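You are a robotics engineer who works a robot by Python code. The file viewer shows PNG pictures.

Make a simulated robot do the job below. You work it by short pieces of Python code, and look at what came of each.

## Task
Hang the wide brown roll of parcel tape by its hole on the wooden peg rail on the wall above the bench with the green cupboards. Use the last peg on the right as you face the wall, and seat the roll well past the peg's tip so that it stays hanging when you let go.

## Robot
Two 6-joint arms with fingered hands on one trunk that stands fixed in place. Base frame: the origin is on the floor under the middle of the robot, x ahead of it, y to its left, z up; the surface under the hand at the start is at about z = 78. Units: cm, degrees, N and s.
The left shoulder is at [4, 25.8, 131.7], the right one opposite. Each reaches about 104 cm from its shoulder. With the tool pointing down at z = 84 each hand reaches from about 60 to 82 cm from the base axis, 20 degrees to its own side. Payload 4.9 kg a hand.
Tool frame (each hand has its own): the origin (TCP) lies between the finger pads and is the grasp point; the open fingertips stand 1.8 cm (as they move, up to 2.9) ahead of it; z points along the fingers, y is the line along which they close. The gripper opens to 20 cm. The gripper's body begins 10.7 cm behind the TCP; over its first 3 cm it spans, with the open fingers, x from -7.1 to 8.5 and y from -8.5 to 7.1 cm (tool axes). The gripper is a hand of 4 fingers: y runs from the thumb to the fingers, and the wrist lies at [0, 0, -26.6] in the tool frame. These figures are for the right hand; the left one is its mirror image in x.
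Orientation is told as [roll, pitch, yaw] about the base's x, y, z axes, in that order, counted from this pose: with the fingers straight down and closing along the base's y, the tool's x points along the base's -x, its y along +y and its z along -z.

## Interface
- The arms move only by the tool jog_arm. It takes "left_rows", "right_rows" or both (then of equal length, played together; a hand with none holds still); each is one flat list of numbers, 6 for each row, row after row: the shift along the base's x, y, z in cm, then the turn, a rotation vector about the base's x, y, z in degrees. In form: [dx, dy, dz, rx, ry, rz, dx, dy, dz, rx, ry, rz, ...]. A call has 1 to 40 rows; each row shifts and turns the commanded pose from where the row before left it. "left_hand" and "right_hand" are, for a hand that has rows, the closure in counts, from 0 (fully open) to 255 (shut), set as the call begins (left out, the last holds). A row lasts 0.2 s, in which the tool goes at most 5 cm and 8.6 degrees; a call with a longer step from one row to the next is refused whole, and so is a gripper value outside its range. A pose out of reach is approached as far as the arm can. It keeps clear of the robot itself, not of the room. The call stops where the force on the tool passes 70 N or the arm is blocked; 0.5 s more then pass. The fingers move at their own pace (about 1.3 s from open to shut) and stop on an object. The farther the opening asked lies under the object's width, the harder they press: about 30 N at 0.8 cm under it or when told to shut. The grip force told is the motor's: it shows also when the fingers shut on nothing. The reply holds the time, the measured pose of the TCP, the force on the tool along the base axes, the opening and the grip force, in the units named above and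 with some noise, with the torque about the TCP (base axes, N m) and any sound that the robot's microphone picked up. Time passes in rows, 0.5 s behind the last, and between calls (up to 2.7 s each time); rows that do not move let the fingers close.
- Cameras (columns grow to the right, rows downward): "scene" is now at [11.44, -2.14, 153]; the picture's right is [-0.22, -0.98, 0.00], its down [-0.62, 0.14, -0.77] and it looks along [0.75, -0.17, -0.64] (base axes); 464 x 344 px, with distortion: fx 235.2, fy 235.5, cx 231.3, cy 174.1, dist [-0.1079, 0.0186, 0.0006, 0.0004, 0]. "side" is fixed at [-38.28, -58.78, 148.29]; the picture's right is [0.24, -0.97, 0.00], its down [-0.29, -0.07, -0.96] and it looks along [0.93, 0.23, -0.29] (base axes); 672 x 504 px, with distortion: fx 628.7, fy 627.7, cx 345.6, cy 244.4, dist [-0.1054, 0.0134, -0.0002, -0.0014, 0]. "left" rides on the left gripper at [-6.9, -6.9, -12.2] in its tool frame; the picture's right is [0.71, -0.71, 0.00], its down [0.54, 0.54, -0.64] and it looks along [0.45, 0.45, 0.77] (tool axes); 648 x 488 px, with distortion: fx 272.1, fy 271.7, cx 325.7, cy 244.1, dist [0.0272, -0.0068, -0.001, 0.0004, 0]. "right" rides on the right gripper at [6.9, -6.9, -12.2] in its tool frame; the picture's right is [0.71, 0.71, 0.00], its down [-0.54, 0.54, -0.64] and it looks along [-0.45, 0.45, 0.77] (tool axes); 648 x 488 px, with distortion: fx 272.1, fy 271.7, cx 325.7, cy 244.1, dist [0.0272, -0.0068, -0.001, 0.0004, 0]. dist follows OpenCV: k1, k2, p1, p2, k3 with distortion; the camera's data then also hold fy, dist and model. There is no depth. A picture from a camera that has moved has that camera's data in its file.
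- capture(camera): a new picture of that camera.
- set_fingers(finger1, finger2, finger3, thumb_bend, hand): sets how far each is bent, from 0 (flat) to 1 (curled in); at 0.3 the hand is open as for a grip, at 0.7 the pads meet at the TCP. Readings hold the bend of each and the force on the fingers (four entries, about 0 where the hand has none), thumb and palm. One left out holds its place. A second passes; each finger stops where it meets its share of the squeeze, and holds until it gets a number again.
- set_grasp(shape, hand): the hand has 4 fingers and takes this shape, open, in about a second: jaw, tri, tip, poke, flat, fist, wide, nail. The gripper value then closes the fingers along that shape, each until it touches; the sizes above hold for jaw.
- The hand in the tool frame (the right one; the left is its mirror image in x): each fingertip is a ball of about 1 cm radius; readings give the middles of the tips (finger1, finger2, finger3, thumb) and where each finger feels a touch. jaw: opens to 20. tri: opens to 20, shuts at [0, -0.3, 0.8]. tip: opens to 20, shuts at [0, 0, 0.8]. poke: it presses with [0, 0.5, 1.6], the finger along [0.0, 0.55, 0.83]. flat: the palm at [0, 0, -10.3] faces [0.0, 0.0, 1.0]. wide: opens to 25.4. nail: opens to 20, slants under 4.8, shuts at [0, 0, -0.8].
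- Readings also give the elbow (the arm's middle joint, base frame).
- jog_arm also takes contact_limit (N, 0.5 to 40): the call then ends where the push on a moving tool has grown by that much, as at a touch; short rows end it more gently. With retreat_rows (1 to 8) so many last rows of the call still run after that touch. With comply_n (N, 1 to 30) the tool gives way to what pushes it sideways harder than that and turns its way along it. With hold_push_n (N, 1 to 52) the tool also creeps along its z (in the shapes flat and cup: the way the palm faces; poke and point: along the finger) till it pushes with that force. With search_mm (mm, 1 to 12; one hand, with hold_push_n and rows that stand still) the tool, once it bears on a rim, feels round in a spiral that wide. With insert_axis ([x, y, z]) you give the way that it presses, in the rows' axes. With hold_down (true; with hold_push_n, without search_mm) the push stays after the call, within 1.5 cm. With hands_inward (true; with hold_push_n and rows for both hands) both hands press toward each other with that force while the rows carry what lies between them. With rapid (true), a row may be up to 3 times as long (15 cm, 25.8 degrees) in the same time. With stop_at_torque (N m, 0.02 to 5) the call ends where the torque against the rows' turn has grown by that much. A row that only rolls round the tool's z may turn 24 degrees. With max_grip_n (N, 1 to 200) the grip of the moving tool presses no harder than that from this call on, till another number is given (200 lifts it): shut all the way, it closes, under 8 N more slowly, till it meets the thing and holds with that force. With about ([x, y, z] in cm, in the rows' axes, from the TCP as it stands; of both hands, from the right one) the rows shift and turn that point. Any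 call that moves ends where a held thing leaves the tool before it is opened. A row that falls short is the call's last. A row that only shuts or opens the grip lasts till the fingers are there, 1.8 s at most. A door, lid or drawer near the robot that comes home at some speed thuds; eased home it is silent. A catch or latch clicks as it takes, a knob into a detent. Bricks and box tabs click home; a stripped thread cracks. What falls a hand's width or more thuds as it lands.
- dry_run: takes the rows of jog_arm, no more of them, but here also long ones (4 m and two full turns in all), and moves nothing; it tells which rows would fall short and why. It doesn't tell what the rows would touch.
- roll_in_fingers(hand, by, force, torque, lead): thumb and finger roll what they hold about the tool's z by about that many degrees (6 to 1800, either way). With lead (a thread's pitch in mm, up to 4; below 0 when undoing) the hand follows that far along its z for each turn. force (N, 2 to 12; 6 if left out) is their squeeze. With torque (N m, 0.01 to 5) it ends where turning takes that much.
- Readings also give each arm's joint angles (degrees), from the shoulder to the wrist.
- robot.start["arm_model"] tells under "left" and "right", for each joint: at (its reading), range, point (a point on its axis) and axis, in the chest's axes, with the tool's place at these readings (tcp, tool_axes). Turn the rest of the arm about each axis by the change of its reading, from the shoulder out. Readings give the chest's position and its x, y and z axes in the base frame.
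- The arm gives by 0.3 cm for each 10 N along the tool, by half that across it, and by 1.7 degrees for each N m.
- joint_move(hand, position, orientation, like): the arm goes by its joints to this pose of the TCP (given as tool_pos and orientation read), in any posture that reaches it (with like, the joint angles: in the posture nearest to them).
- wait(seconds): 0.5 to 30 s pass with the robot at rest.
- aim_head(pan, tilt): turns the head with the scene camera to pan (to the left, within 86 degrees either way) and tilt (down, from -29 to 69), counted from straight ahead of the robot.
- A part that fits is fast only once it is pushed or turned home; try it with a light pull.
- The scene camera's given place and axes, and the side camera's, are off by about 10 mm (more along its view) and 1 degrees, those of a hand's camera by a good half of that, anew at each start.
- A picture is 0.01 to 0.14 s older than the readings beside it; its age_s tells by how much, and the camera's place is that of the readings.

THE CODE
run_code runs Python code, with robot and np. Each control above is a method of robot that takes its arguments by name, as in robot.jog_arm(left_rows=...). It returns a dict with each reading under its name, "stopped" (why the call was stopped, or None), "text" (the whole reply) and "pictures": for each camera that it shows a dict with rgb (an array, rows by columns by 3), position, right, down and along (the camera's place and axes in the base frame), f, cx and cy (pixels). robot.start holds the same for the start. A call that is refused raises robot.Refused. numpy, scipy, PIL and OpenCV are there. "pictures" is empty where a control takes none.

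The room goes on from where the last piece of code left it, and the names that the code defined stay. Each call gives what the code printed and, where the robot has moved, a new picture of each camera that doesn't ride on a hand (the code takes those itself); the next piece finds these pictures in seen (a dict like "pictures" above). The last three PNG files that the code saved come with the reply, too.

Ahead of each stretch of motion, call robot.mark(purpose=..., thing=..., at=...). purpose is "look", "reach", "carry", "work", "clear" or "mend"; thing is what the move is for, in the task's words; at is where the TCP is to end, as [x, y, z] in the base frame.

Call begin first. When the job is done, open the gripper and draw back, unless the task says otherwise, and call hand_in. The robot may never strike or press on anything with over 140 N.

Request:
begin()

```text
The code runs in /workdir/runs/start0.
time_s: 0.0
left_tool_pos: [32.84, 36.45, 130.56]
left_orientation: [0.0, 0.1, -0.1]
left_force: [0.0, -0.1, 0.4]
left_torque: [-0.01, 0.03, -0.03]
left_opening: 19.99
left_grip_force: 0.1
left_shape: jaw
left_bend: [0.3, 0.3, 0.3, 0.3]
left_finger forces: [0.1, 0.1, 0.0, 0.0, 0.0, 0.1]
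left_fingertips: [[-11.0, 0.06, 0.84], [-0.06, 11.01, 0.79], [11.0, -0.06, 0.83], [0.01, -11.0, 0.83]]
left_joint angles: [24.1, 137.3, 0.0, 127.8, -70.4, 102.5, -97.3]
left_elbow: [-4.52, 50.81, 158.01]
right_tool_pos: [35.17, -39.88, 130.48]
right_orientation: [0.0, 0.1, -29.7]
right_force: [0.1, 0.7, -0.5]
right_torque: [0.02, 0.01, 0.0]
right_opening: 20.0
right_grip_force: 0.1
right_shape: jaw
right_bend: [0.3, 0.3, 0.3, 0.3]
right_finger forces: [0.0, 0.0, 0.0, 0.1, 0.0, 0.1]
right_fingertips: [[10.96, 0.0, 0.87], [0.06, 10.9, 0.84], [-10.94, -0.03, 0.81], [-0.12, -11.01, 0.84]]
right_joint angles: [22.2, 129.7, 0.0, 122.9, -80.5, 109.1, 109.3]
right_elbow: [-2.14, -54.39, 155.23]
chest position: [0.02, 0.03, 131.74]
chest axes: [[1.0, 0.0, 0.0], [0.0, 1.0, 0.0], [0.0, 0.0, 1.0]]
head pan, tilt: [-12.8, 39.7]
at 0 s; pictures: scene, side
```

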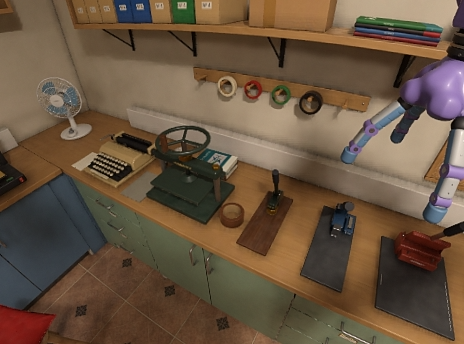

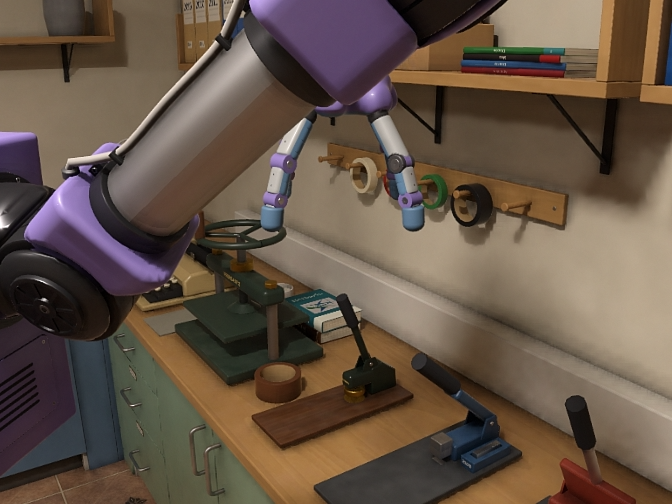

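```python
import numpy as np, cv2
from PIL import Image
S=robot.start
print(S.keys())
for k,v in S['pictures'].items():
    print(k,{a:(b if a!='rgb' else b.shape) for a,b in v.items()})
print(S['arm_model'])
def save(img,name,box=None,s=1):
    im=Image.fromarray(np.asarray(img).astype(np.uint8))
    if box: im=im.crop(box)
    im=im.resize((int(im.width*s),int(im.height*s)),Image.BICUBIC); im.save(name)
save(S['pictures']['scene']['rgb'],'a.png',None,3)
save(S['pictures']['side']['rgb'],'b.png',None,2)
```

```text
dict_keys(['stopped', 'text', 'time_s', 'left_tool_pos', 'left_orientation', 'left_force', 'left_torque', 'left_opening', 'left_grip_force', 'left_shape', 'left_bend', 'left_finger forces', 'left_fingertips', 'left_joint angles', 'left_elbow', 'right_tool_pos', 'right_orientation', 'right_force', 'right_torque', 'right_opening', 'right_grip_force', 'right_shape', 'right_bend', 'right_finger forces', 'right_fingertips', 'right_joint angles', 'right_elbow', 'chest position', 'chest axes', 'head pan, tilt', 'pictures', 'arm_model'])
scene {'position': array([ 11.44,  -2.14, 153.  ]), 'right': array([-0.2207, -0.9753,  0.    ]), 'down': array([-0.6236,  0.1411, -0.7689]), 'along': array([ 0.7499, -0.1697, -0.6394]), 'f': 235.2, 'cx': 231.3, 'cy': 174.1, 'fy': 235.5, 'dist': array([-0.1079,  0.0186,  0.0006,  0.0004,  0.    ]), 'model': 'radial', 'age_s': 0.046, 'rgb': (344, 464, 3)}
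right {'position': array([ 25.72, -42.45, 142.73]), 'right': array([-2.649e-01,  9.643e-01,  7.000e-04]), 'down': array([0.7387, 0.2024, 0.643 ]), 'along': array([ 0.6198,  0.1709, -0.7659]), 'f': 272.1, 'cx': 325.7, 'cy': 244.1, 'fy': 271.7, 'dist': array([ 0.0272, -0.0068, -0.001 ,  0.0004,  0.    ]), 'model': 'radial', 'age_s': 0.051, 'rgb': (488, 648, 3)}
left {'position': array([ 39.68,  29.47, 142.74]), 'right': array([-0.7076, -0.7066, -0.0014]), 'down': array([-0.5421,  0.5418,  0.6423]), 'along': array([-0.453 ,  0.4552, -0.7665]), 'f': 272.1, 'cx': 325.7, 'cy': 244.1, 'fy': 271.7, 'dist': array([ 0.0272, -0.0068, -0.001 ,  0.0004,  0.    ]), 'model': 'radial', 'age_s': 0.036, 'rgb': (488, 648, 3)}
side {'position': array([-38.28, -58.78, 148.29]), 'right': array([ 0.2416, -0.9704,  0.    ]), 'down': array([-0.2861, -0.0712, -0.9556]), 'along': array([ 0.9273,  0.2308, -0.2948]), 'f': 628.7, 'cx': 345.6, 'cy': 244.4, 'fy': 627.7, 'dist': array([-0.1054,  0.0134, -0.0002, -0.0014,  0.    ]), 'model': 'radial', 'age_s': 0.035, 'rgb': (504, 672, 3)}
{'left': {'at': [24.12, 137.28, 0.0, 127.79, -70.36, 102.49, -97.26], 'range': [[-66.0, 170.0], [-23.0, 147.0], [0.0, 0.0], [2.0, 144.0], [-164.0, 164.0], [-164.0, 164.0], [-172.0, 172.0]], 'point': [[4.0, 18.16, 0.0], [4.0, 25.81, 0.0], [0.64, 33.41, 7.51], [-4.21, 51.13, 26.36], [8.37, 47.59, 27.8], [32.86, 36.34, 25.42], [32.86, 36.34, 19.92]], 'axis': [[0.0, -1.0, 0.0], [0.9127, 0.0, 0.4087], [0.0, 0.0, 0.0], [0.2773, 0.7346, -0.6192], [-0.9052, 0.4157, 0.0879], [-0.1095, 0.859, 0.5001], [-0.0001, 0.0, 1.0]], 'slides': [False, False, False, False, False, False, False], 'tcp': [32.86, 36.34, -1.15], 'tool_axes': [[-1.0, 0.0, -0.0001], [0.0, 1.0, 0.0], [0.0001, 0.0, -1.0]]}, 'right': {'at': [22.18, 129.71, 0.0, 122.94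, -80.51, 109.09, 109.26], 'range': [[-66.0, 170.0], [-23.0, 147.0], [0.0, 0.0], [2.0, 144.0], [-164.0, 164.0], [-164.0, 164.0], [-172.0, 172.0]], 'point': [[4.0, -18.17, 0.0], [4.0, -25.81, 0.0], [1.3, -34.42, 6.62], [-1.96, -54.52, 23.31], [10.59, -51.31, 25.55], [35.16, -39.99, 25.42], [35.16, -39.99, 19.92]], 'axis': [[0.0, -1.0, 0.0], [-0.926, 0.0, -0.3774], [0.0, 0.0, 0.0], [-0.2904, 0.6389, 0.7124], [0.9083, 0.4183, -0.0049], [0.1557, 0.8518, -0.5001], [0.0, 0.0, -1.0]], 'slides': [False, False, False, False, False, False, False], 'tcp': [35.16, -39.99, -1.15], 'tool_axes': [[-0.8694, 0.4942, 0.0], [0.4942, 0.8694, 0.0], [0.0, 0.0, -1.0]]}}
at 0 s; pictures: a.png, b.png
```

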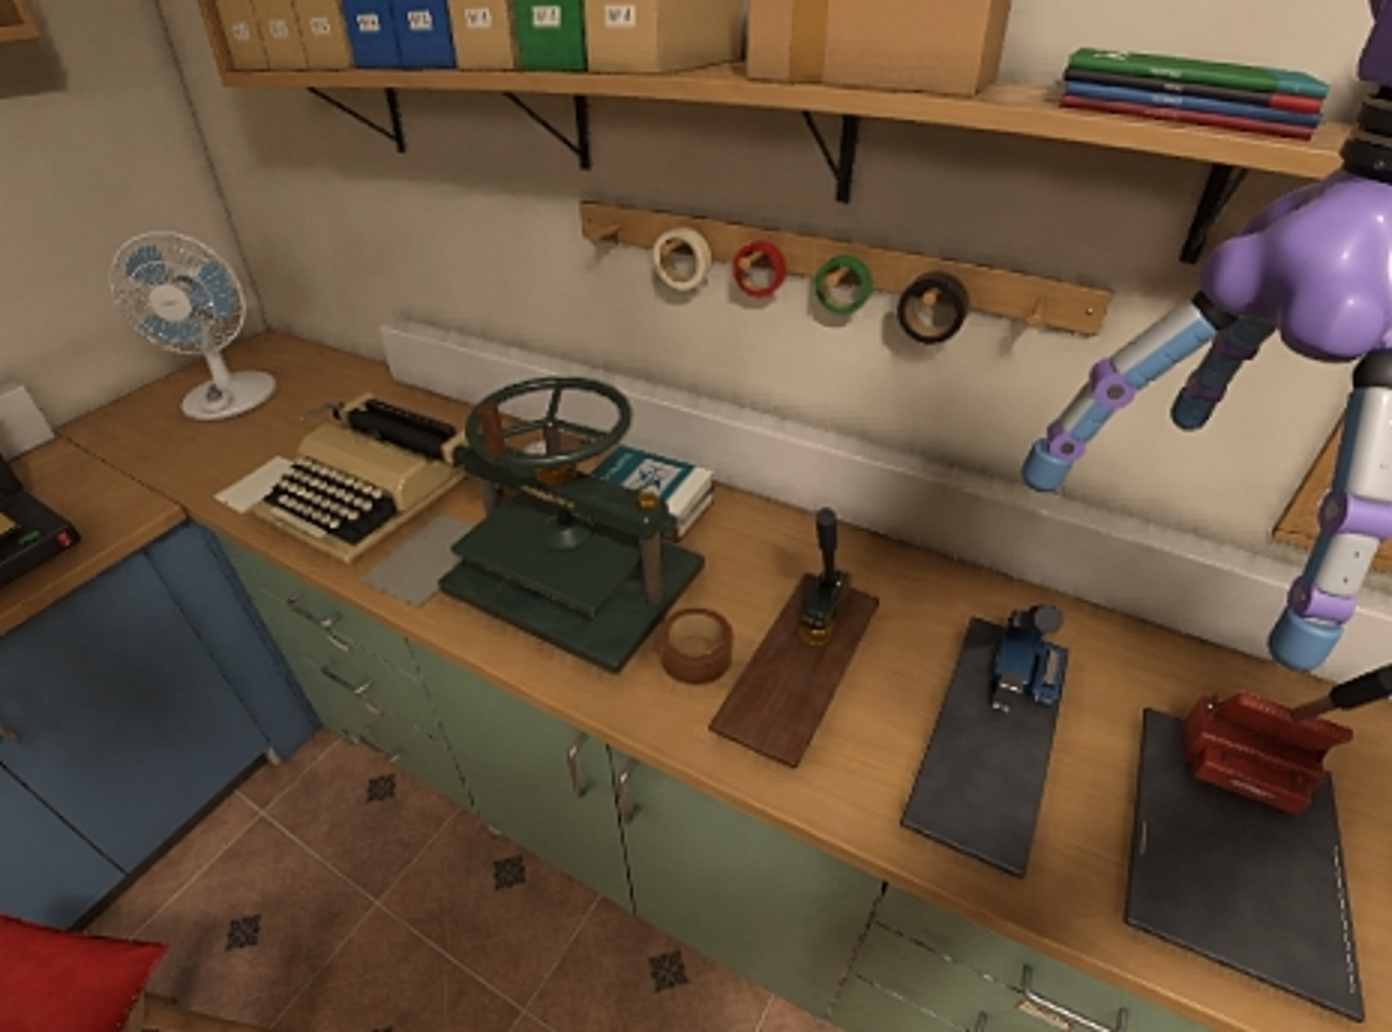

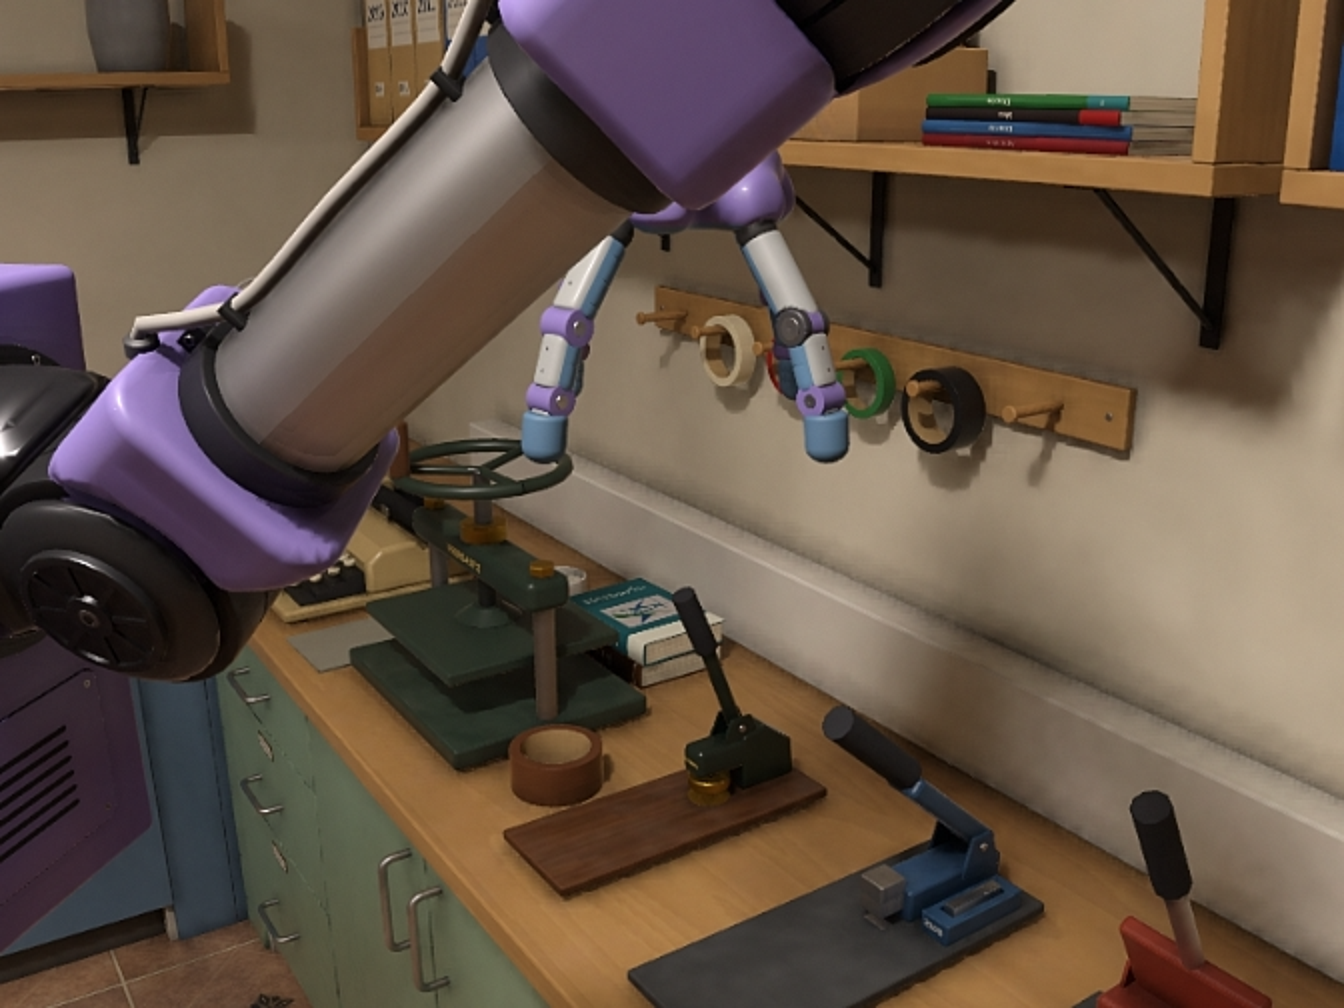

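```python
save(S['pictures']['right']['rgb'],'a.png',None,2)
save(S['pictures']['side']['rgb'],'b.png',(440,165,590,255),8)
save(S['pictures']['scene']['rgb'],'c.png',(285,75,385,135),12)
```

```text
at 0 s; pictures: a.png, b.png, c.png
```

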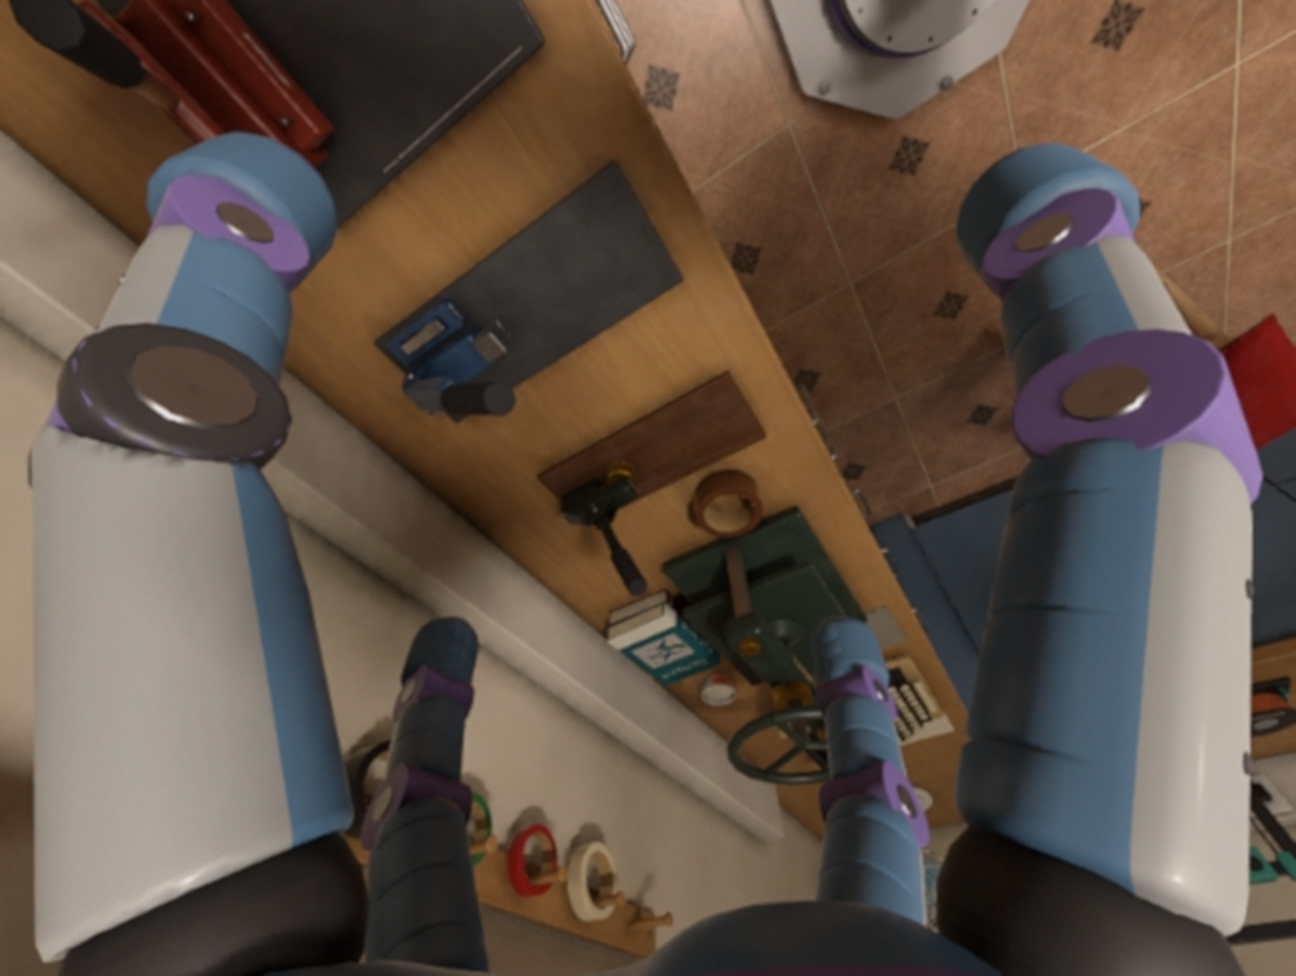

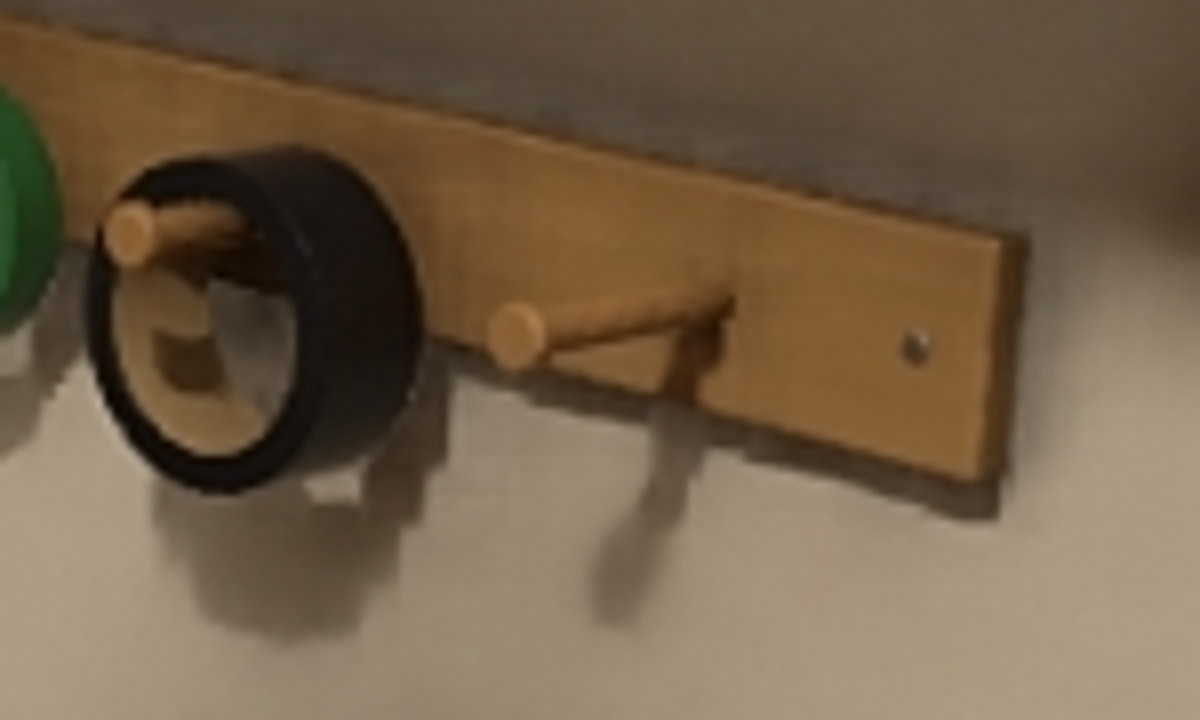

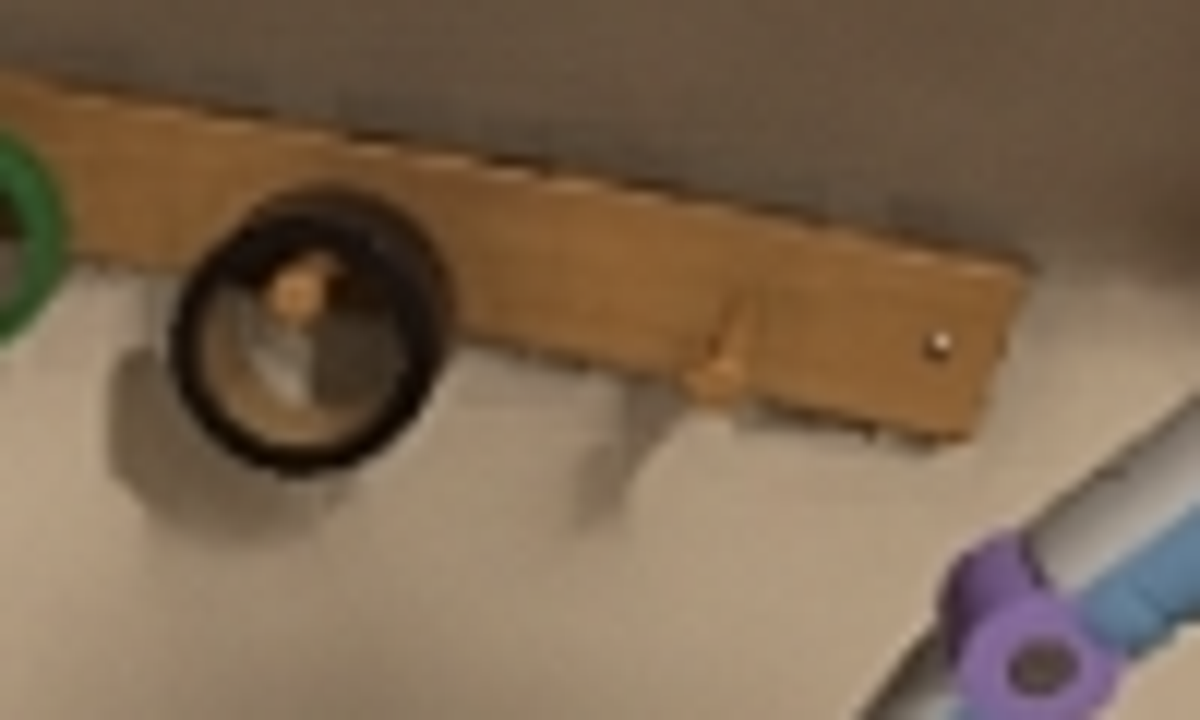

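```python
save(S['pictures']['right']['rgb'],'a.png',(260,170,420,300),8)
save(S['pictures']['side']['rgb'],'b.png',(220,310,420,460),6)
save(S['pictures']['scene']['rgb'],'c.png',(190,160,300,260),10)
```

```text
at 0 s; pictures: a.png, b.png, c.png
```

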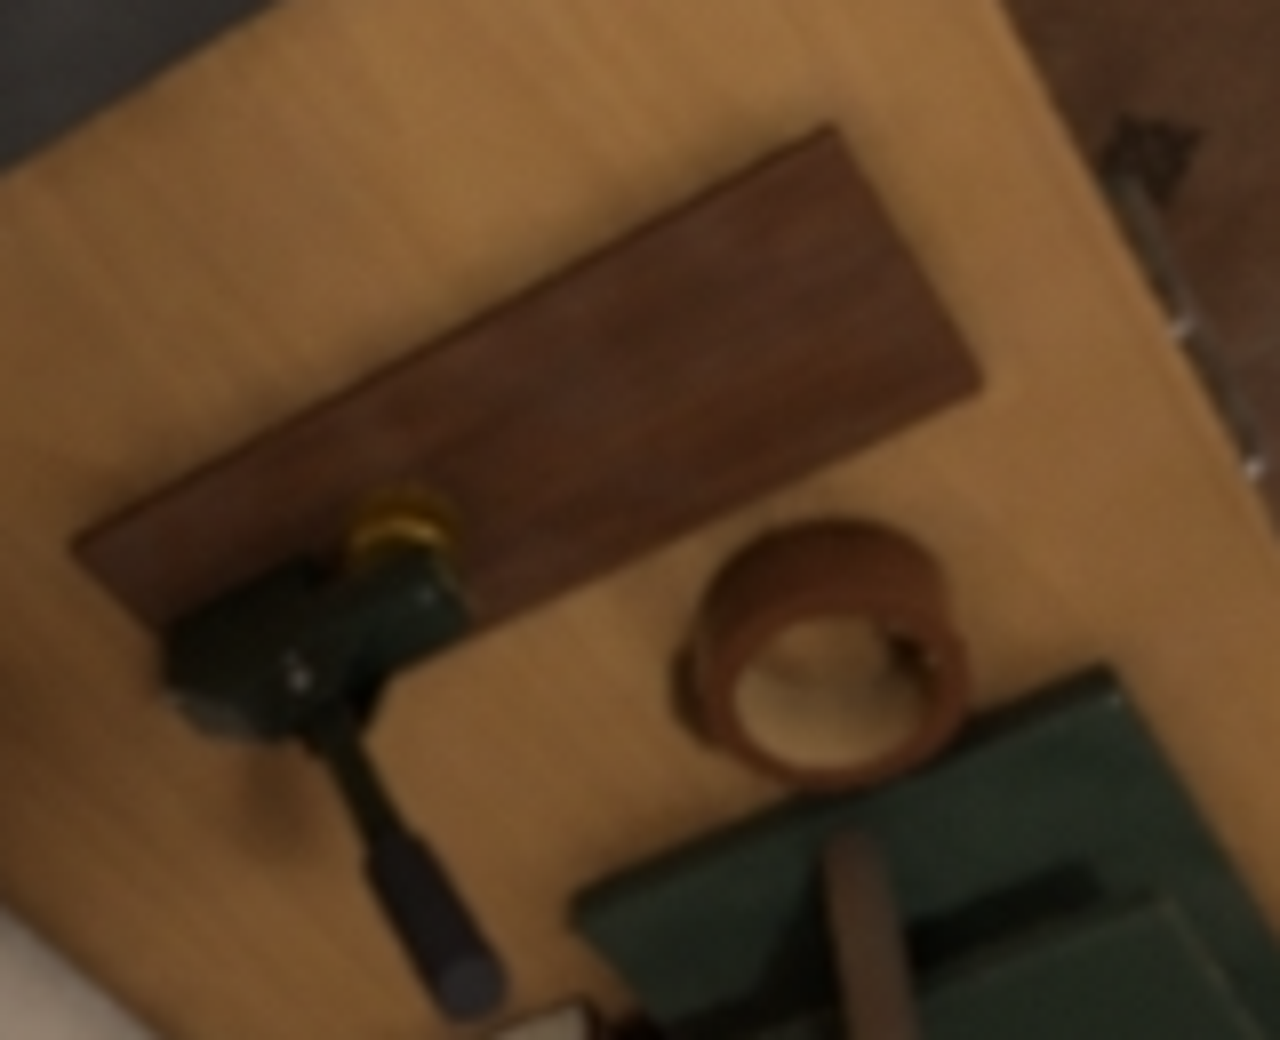

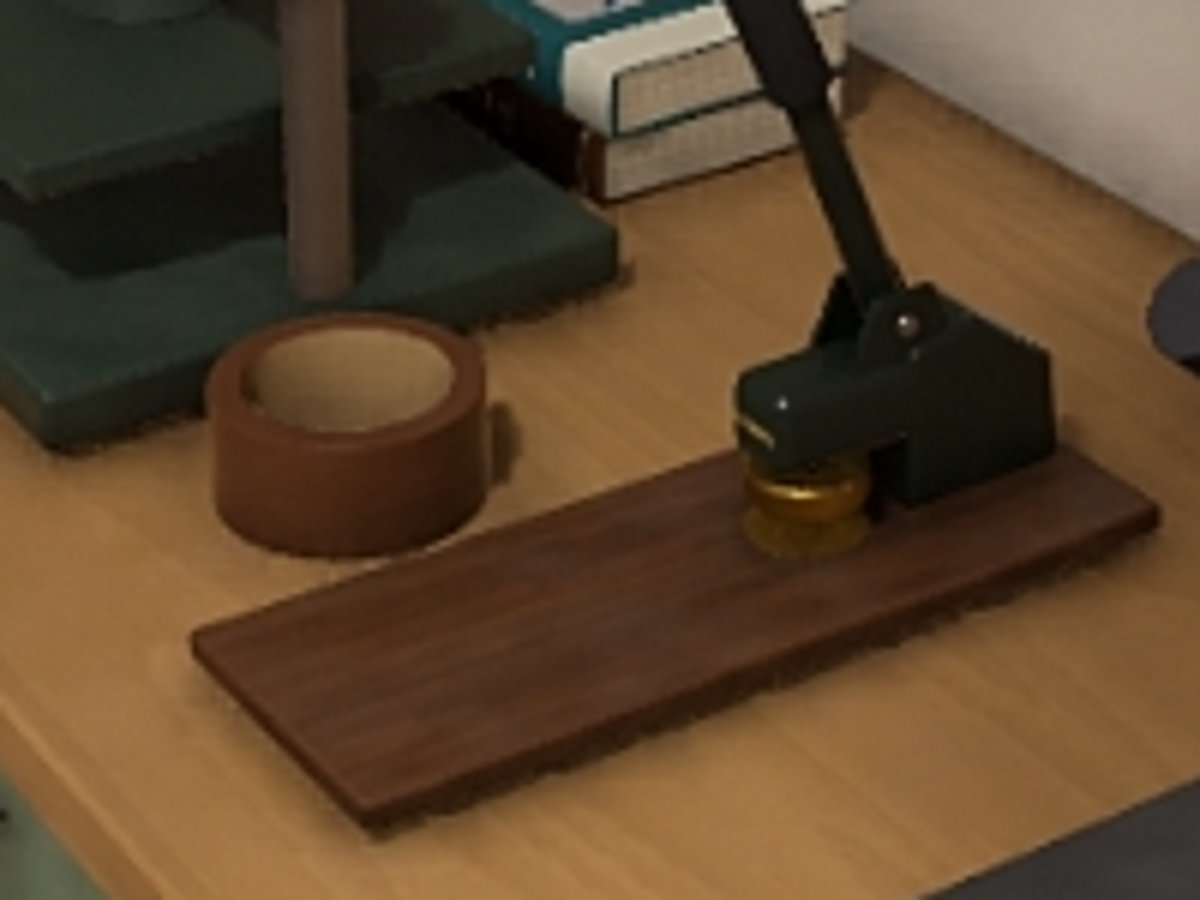

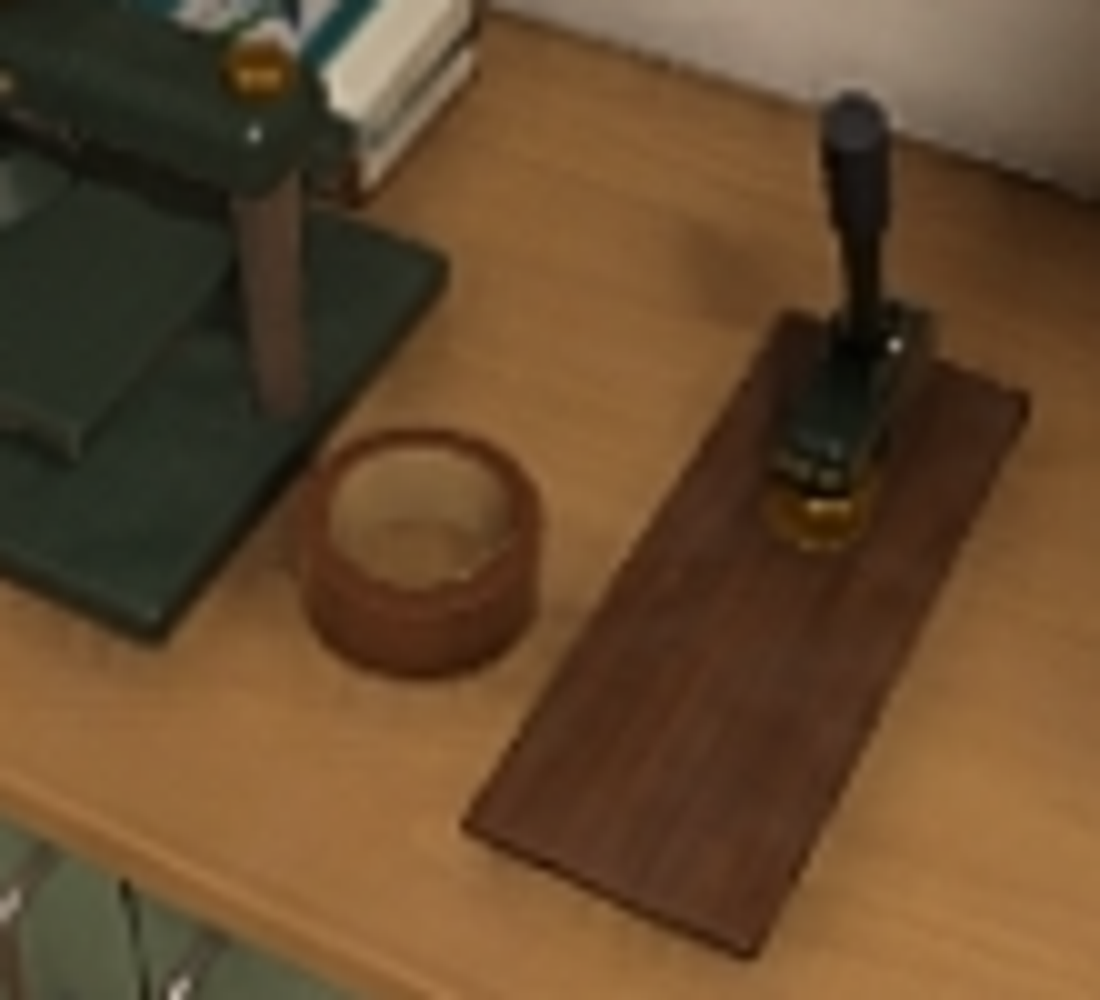

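```python
from scipy.spatial.transform import Rotation as Rot
from scipy.optimize import least_squares
def K(c): return np.array([[c['f'],0,c['cx']],[0,c['fy'],c['cy']],[0,0,1.]])
def Rm(c): return np.array([c['right'],c['down'],c['along']],float)
def ray(c,uv):
    p=cv2.undistortPointsIter(np.array([[uv]],float),K(c),np.array(c['dist'],float),None,None,(3,100,1e-9))[0,0]
    d=Rm(c).T@np.array([p[0],p[1],1.]); return np.array(c['position'],float),d/np.linalg.norm(d)
def proj(c,P):
    P=np.atleast_2d(np.array(P,float)); q=(P-c['position'])@Rm(c).T
    return cv2.projectPoints(q,np.zeros(3),np.zeros(3),K(c),np.array(c['dist'],float))[0][:,0]
def tri(obs):
    A=np.zeros((3,3));b=np.zeros(3);rs=[ray(c,uv) for c,uv in obs]
    for o,d in rs:
        M=np.eye(3)-np.outer(d,d);A+=M;b+=M@o
    P=np.linalg.solve(A,b)
    return P,[float(np.linalg.norm(np.cross(P-o,d))) for o,d in rs]
def onz(c,uv,z):
    o,d=ray(c,uv); return o+d*(z-o[2])/d[2]
def px(box,s,X,Y): return (box[0]+X/s-.5,box[1]+Y/s-.5)
np.set_printoptions(precision=2,suppress=True,linewidth=150)
P0=S['pictures']; sc,sd,rh,lh=P0['scene'],P0['side'],P0['right'],P0['left']
r=lambda X,Y:px((260,170),8,X,Y); d_=lambda X,Y:px((220,310),6,X,Y); s_=lambda X,Y:px((190,160),10,X,Y)
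pts={
'rolltop':dict(rh=r(832,690),sd=d_(347,380),sc=s_(421,516)),
'boardFR':dict(rh=r(832,128),sd=d_(365,812),sc=s_(752,952)),
'boardFL':dict(rh=r(984,382),sd=d_(192,637),sc=s_(464,822)),
'boardBR':dict(rh=r(74,548),sd=d_(1160,508),sc=s_(1029,396)),
'pressFR':dict(rh=r(1112,685),sd=d_(50,405),sc=s_(153,618)),
'pressBR':dict(rh=r(576,918),sd=d_(617,228),sc=s_(446,260)),
'lever':dict(rh=r(470,985),sd=px((0,0),2,684,596),sc=s_(855,122)),
'nut':dict(rh=px((0,0),2,750,648),sd=px((0,0),2,541,566),sc=s_(258,66)),
'pegtip':dict(sd=px((440,165),8,517,337),sc=px((285,75),12,716,383)),
'pegbase':dict(sd=px((440,165),8,718,301),sc=px((285,75),12,742,310)),
'peg5tip':dict(sd=px((440,165),8,130,234),sc=px((285,75),12,297,293)),
'screw':dict(sd=px((440,165),8,916,346),sc=px((285,75),12,938,345)),
'railTR':dict(sd=px((440,165),8,1000,238),sc=px((285,75),12,1025,277)),
'railBR':dict(sd=px((440,165),8,978,480),sc=px((285,75),12,972,438)),
'railTL':dict(sd=px((0,0),2,656,287),sc=px((0,0),3,582,204)),
'peg1tip':dict(sd=px((0,0),2,642,317),sc=px((0,0),3,591,239),rh=px((0,0),2,668,918)),
'bluelever':dict(sd=px((0,0),2,838,722),sc=px((0,0),3,1048,618),rh=px((0,0),2,497,399)),
'bracketbot':dict(sd=px((0,0),2,1210,347),sc=px((0,0),3,1189,261)),
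'bracket2bot':dict(sd=px((0,0),2,875,286),sc=px((0,0),3,842,200)),
'booksFL':dict(sd=px((0,0),2,923,145),sc=px((0,0),3,1061,104)),
}
cams=dict(rh=rh,sd=sd,sc=sc)
for k,v in pts.items():
    P,e=tri([(cams[c],uv) for c,uv in v.items()]); print(k,P,np.round(e,2))
save(lh['rgb'],'a.png',None,2)
```

```text
rolltop [ 74.2  -16.35  82.28] [1.62 0.69 1.67]
boardFR [ 54.15 -23.76  79.  ] [1.4  0.47 1.54]
boardFL [ 61.87 -15.09  79.04] [1.52 0.59 1.63]
boardBR [ 77.28 -44.78  79.49] [1.47 0.35 1.63]
pressFR [73.07 -5.17 80.17] [1.49 0.71 1.63]
pressBR [ 90.45 -21.49  80.89] [1.57 0.68 1.83]
lever [ 70.61 -31.11 102.64] [1.28 0.36 1.43]
nut [ 82.84 -12.06  99.3 ] [1.44 0.67 1.6 ]
pegtip [ 79.91 -59.93 119.74] [0.74 0.74]
pegbase [ 85.41 -64.75 119.59] [0.8 0.8]
peg5tip [ 88.43 -50.15 119.8 ] [0.77 0.77]
screw [ 81.34 -69.22 119.78] [0.72 0.72]
railTR [ 80.32 -70.76 122.54] [0.88 0.88]
railBR [ 80.29 -70.83 116.93] [0.69 0.69]
railTL [131.84 -10.79 122.56] [1.13 1.13]
peg1tip [125.49 -11.44 119.53] [0.99 1.91 1.43]
bluelever [ 51.67 -48.58 100.96] [0.29 1.41 1.28]
bracketbot [ 76.48 -76.93 127.77] [0.67 0.67]
bracket2bot [105.52 -44.24 127.71] [0.82 0.82]
booksFL [ 74.08 -51.2  144.54] [0.64 0.64]
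at 0 s; pictures: a.png
```

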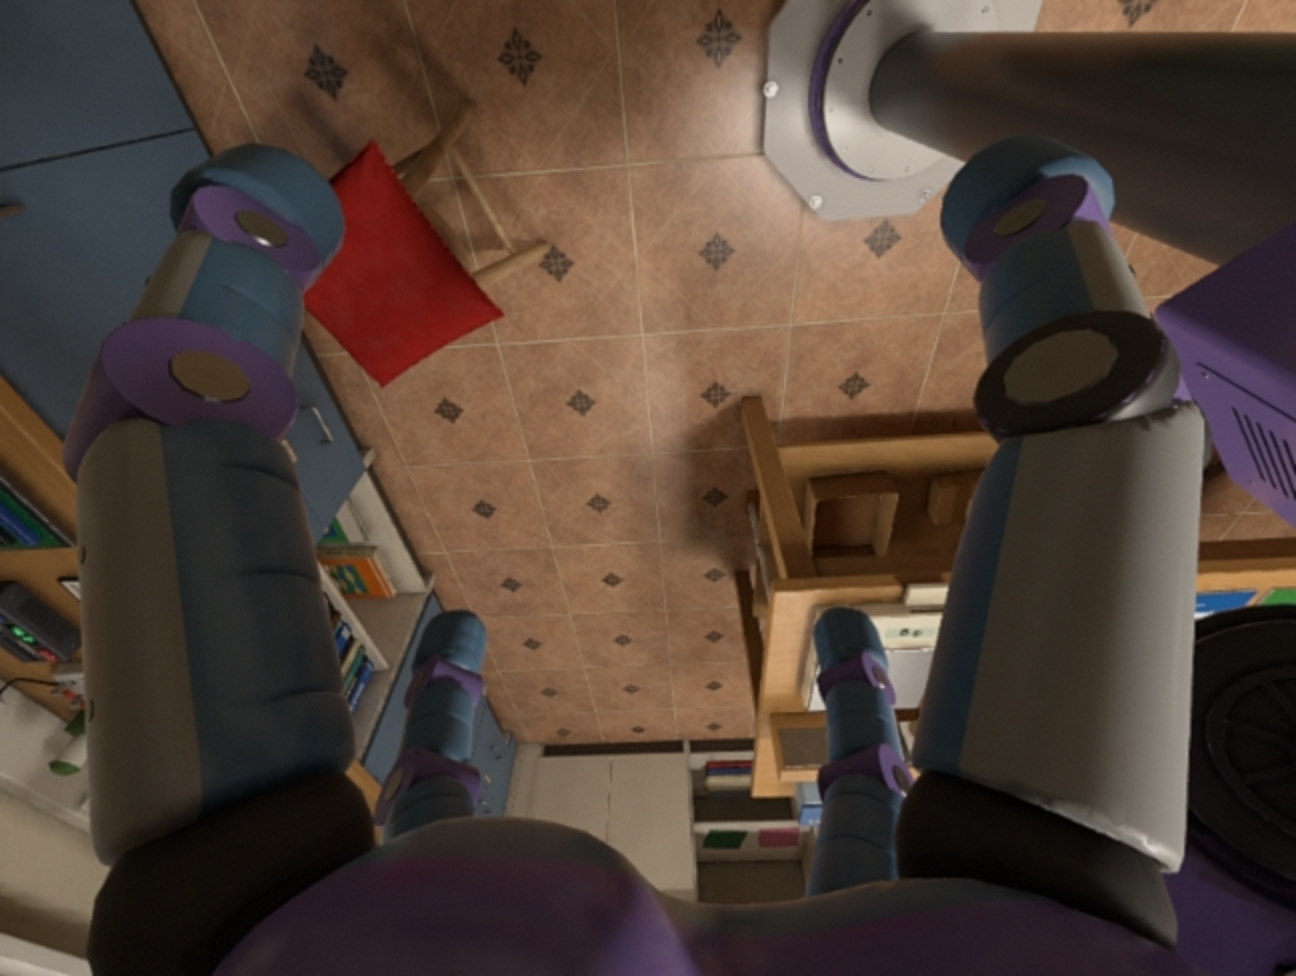

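```python
save(rh['rgb'],'a.png',(310,230,460,410),7)
save(sd['rgb'],'b.png',(160,190,340,400),6)
save(sc['rgb'],'c.png',(135,115,255,235),10)
```

```text
at 0 s; pictures: a.png, b.png, c.png
```

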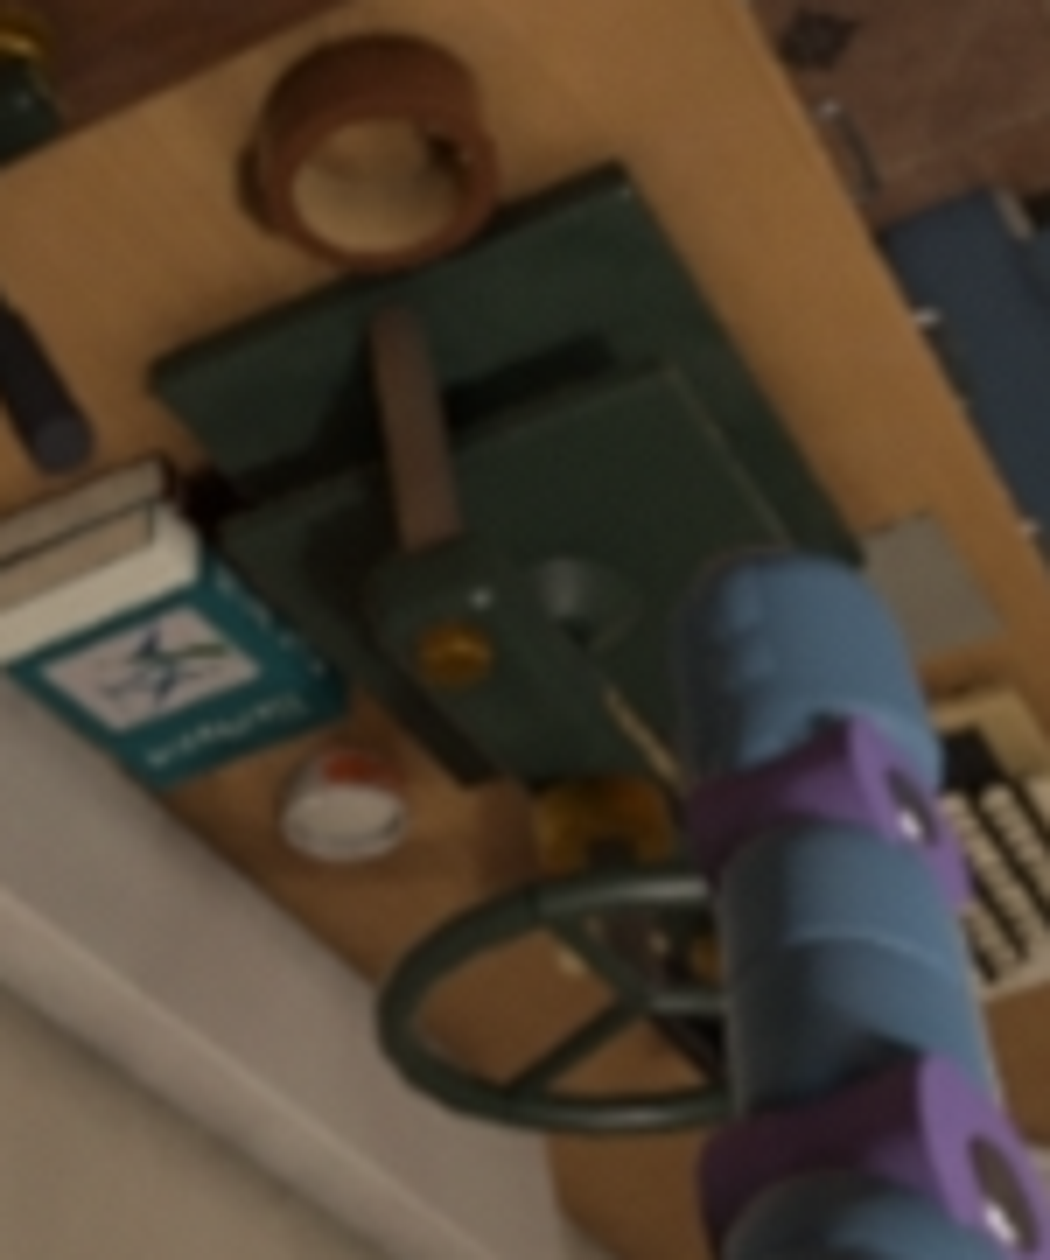

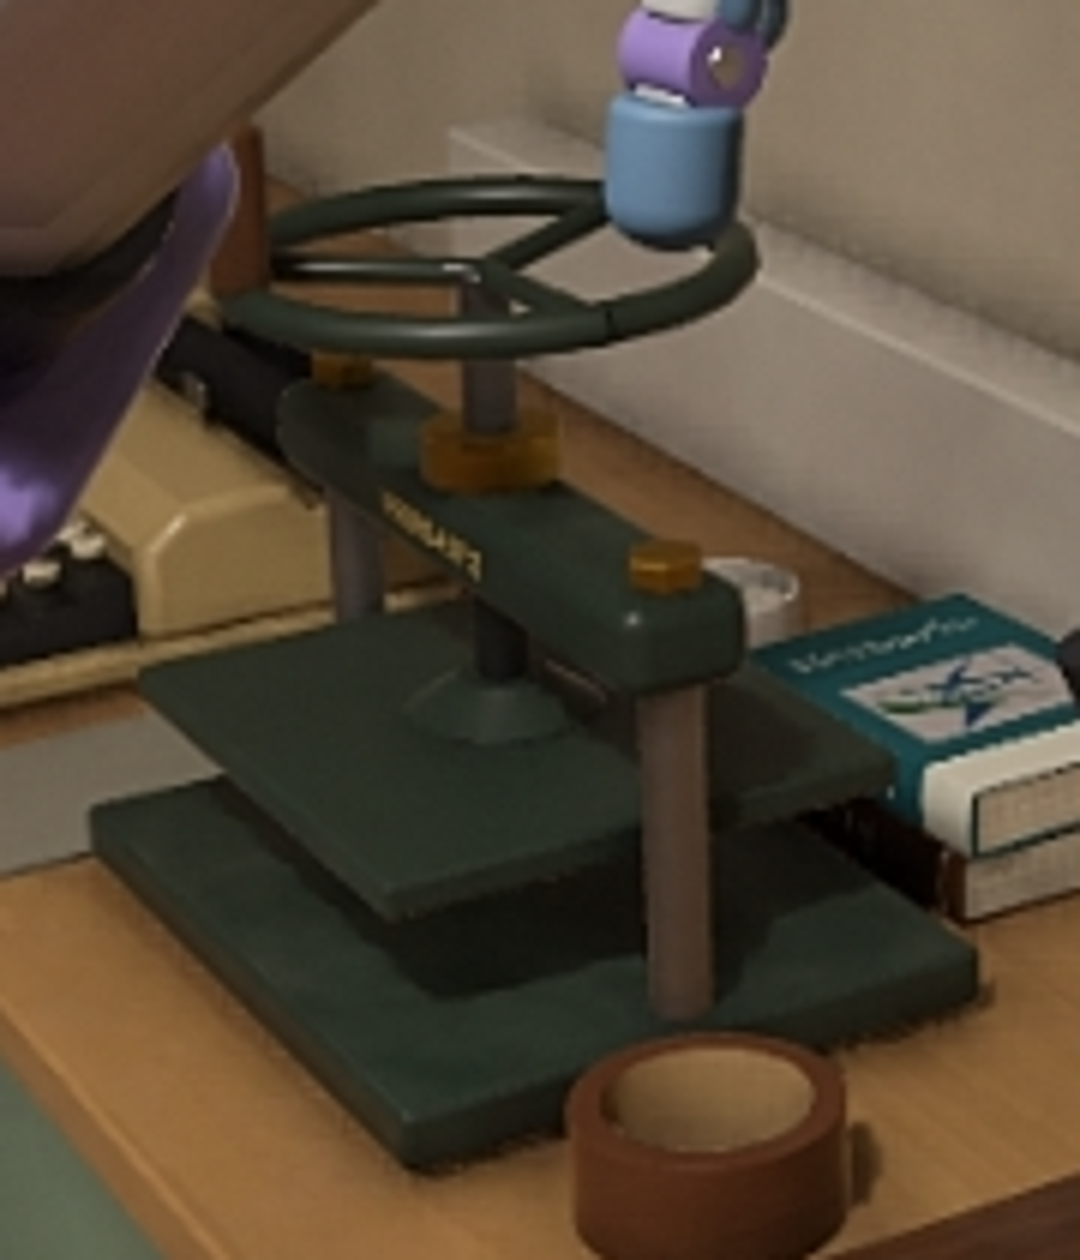

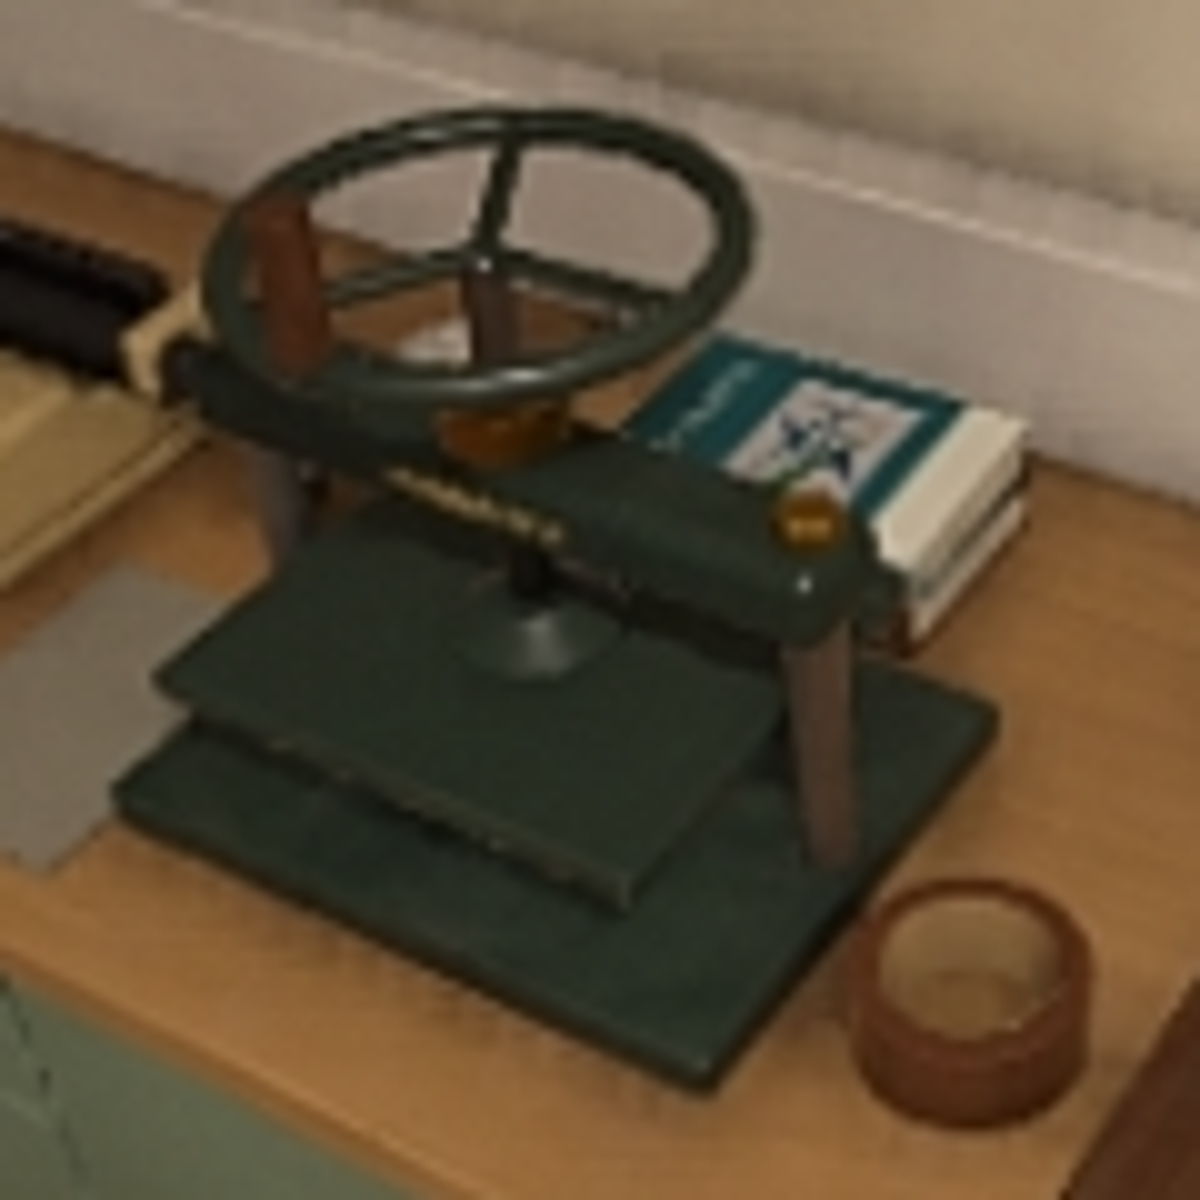

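```python
R0=np.diag([-1.,1,-1])
def Rtool(o): return Rot.from_euler('xyz',o,degrees=True).as_matrix()@R0
def ori(R): return Rot.from_matrix(R@R0.T).as_euler('xyz',degrees=True)
Rs=Rtool(S['right_orientation']); ps=np.array(S['right_tool_pos'])
print(Rs)
tips=ps+np.array(S['right_fingertips'])@Rs.T
print(tips)
def overlay(c,name,P,box=None,s=1,rad=None,lines=None):
    im=Image.fromarray(c['rgb'].astype(np.uint8))
    if box is None: box=(0,0,im.width,im.height)
    im=im.crop(box); im=np.array(im.resize((int(im.width*s),int(im.height*s)),Image.BICUBIC))
    f=lambda uv:(int(round((uv[0]+.5-box[0])*s)),int(round((uv[1]+.5-box[1])*s)))
    if P is not None:
      for p,uv in zip(P,proj(c,P)):
        cv2.circle(im,f(uv),2,(255,255,0),-1)
        if rad: cv2.circle(im,f(uv),int(rad*c['f']/np.dot(p-c['position'],c['along'])*s),(255,255,0),1)
    for L in (lines or []):
        cv2.polylines(im,[np.array([f(uv) for uv in proj(c,L)],np.int32)],False,(0,255,0),1)
    Image.fromarray(im).save(name)
overlay(rh,'a.png',tips,None,2,1.)
overlay(sd,'b.png',tips,(240,60,450,250),6,1.)
overlay(sc,'c.png',tips,(330,40,464,240),6,1.)
```

```text
[[-0.87  0.5  -0.  ]
 [ 0.5   0.87  0.  ]
 [ 0.    0.   -1.  ]]
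[[ 25.65 -34.45 129.63]
 [ 40.52 -30.38 129.64]
 [ 44.66 -45.33 129.65]
 [ 29.82 -49.5  129.64]]
at 0 s; pictures: a.png, b.png, c.png
```

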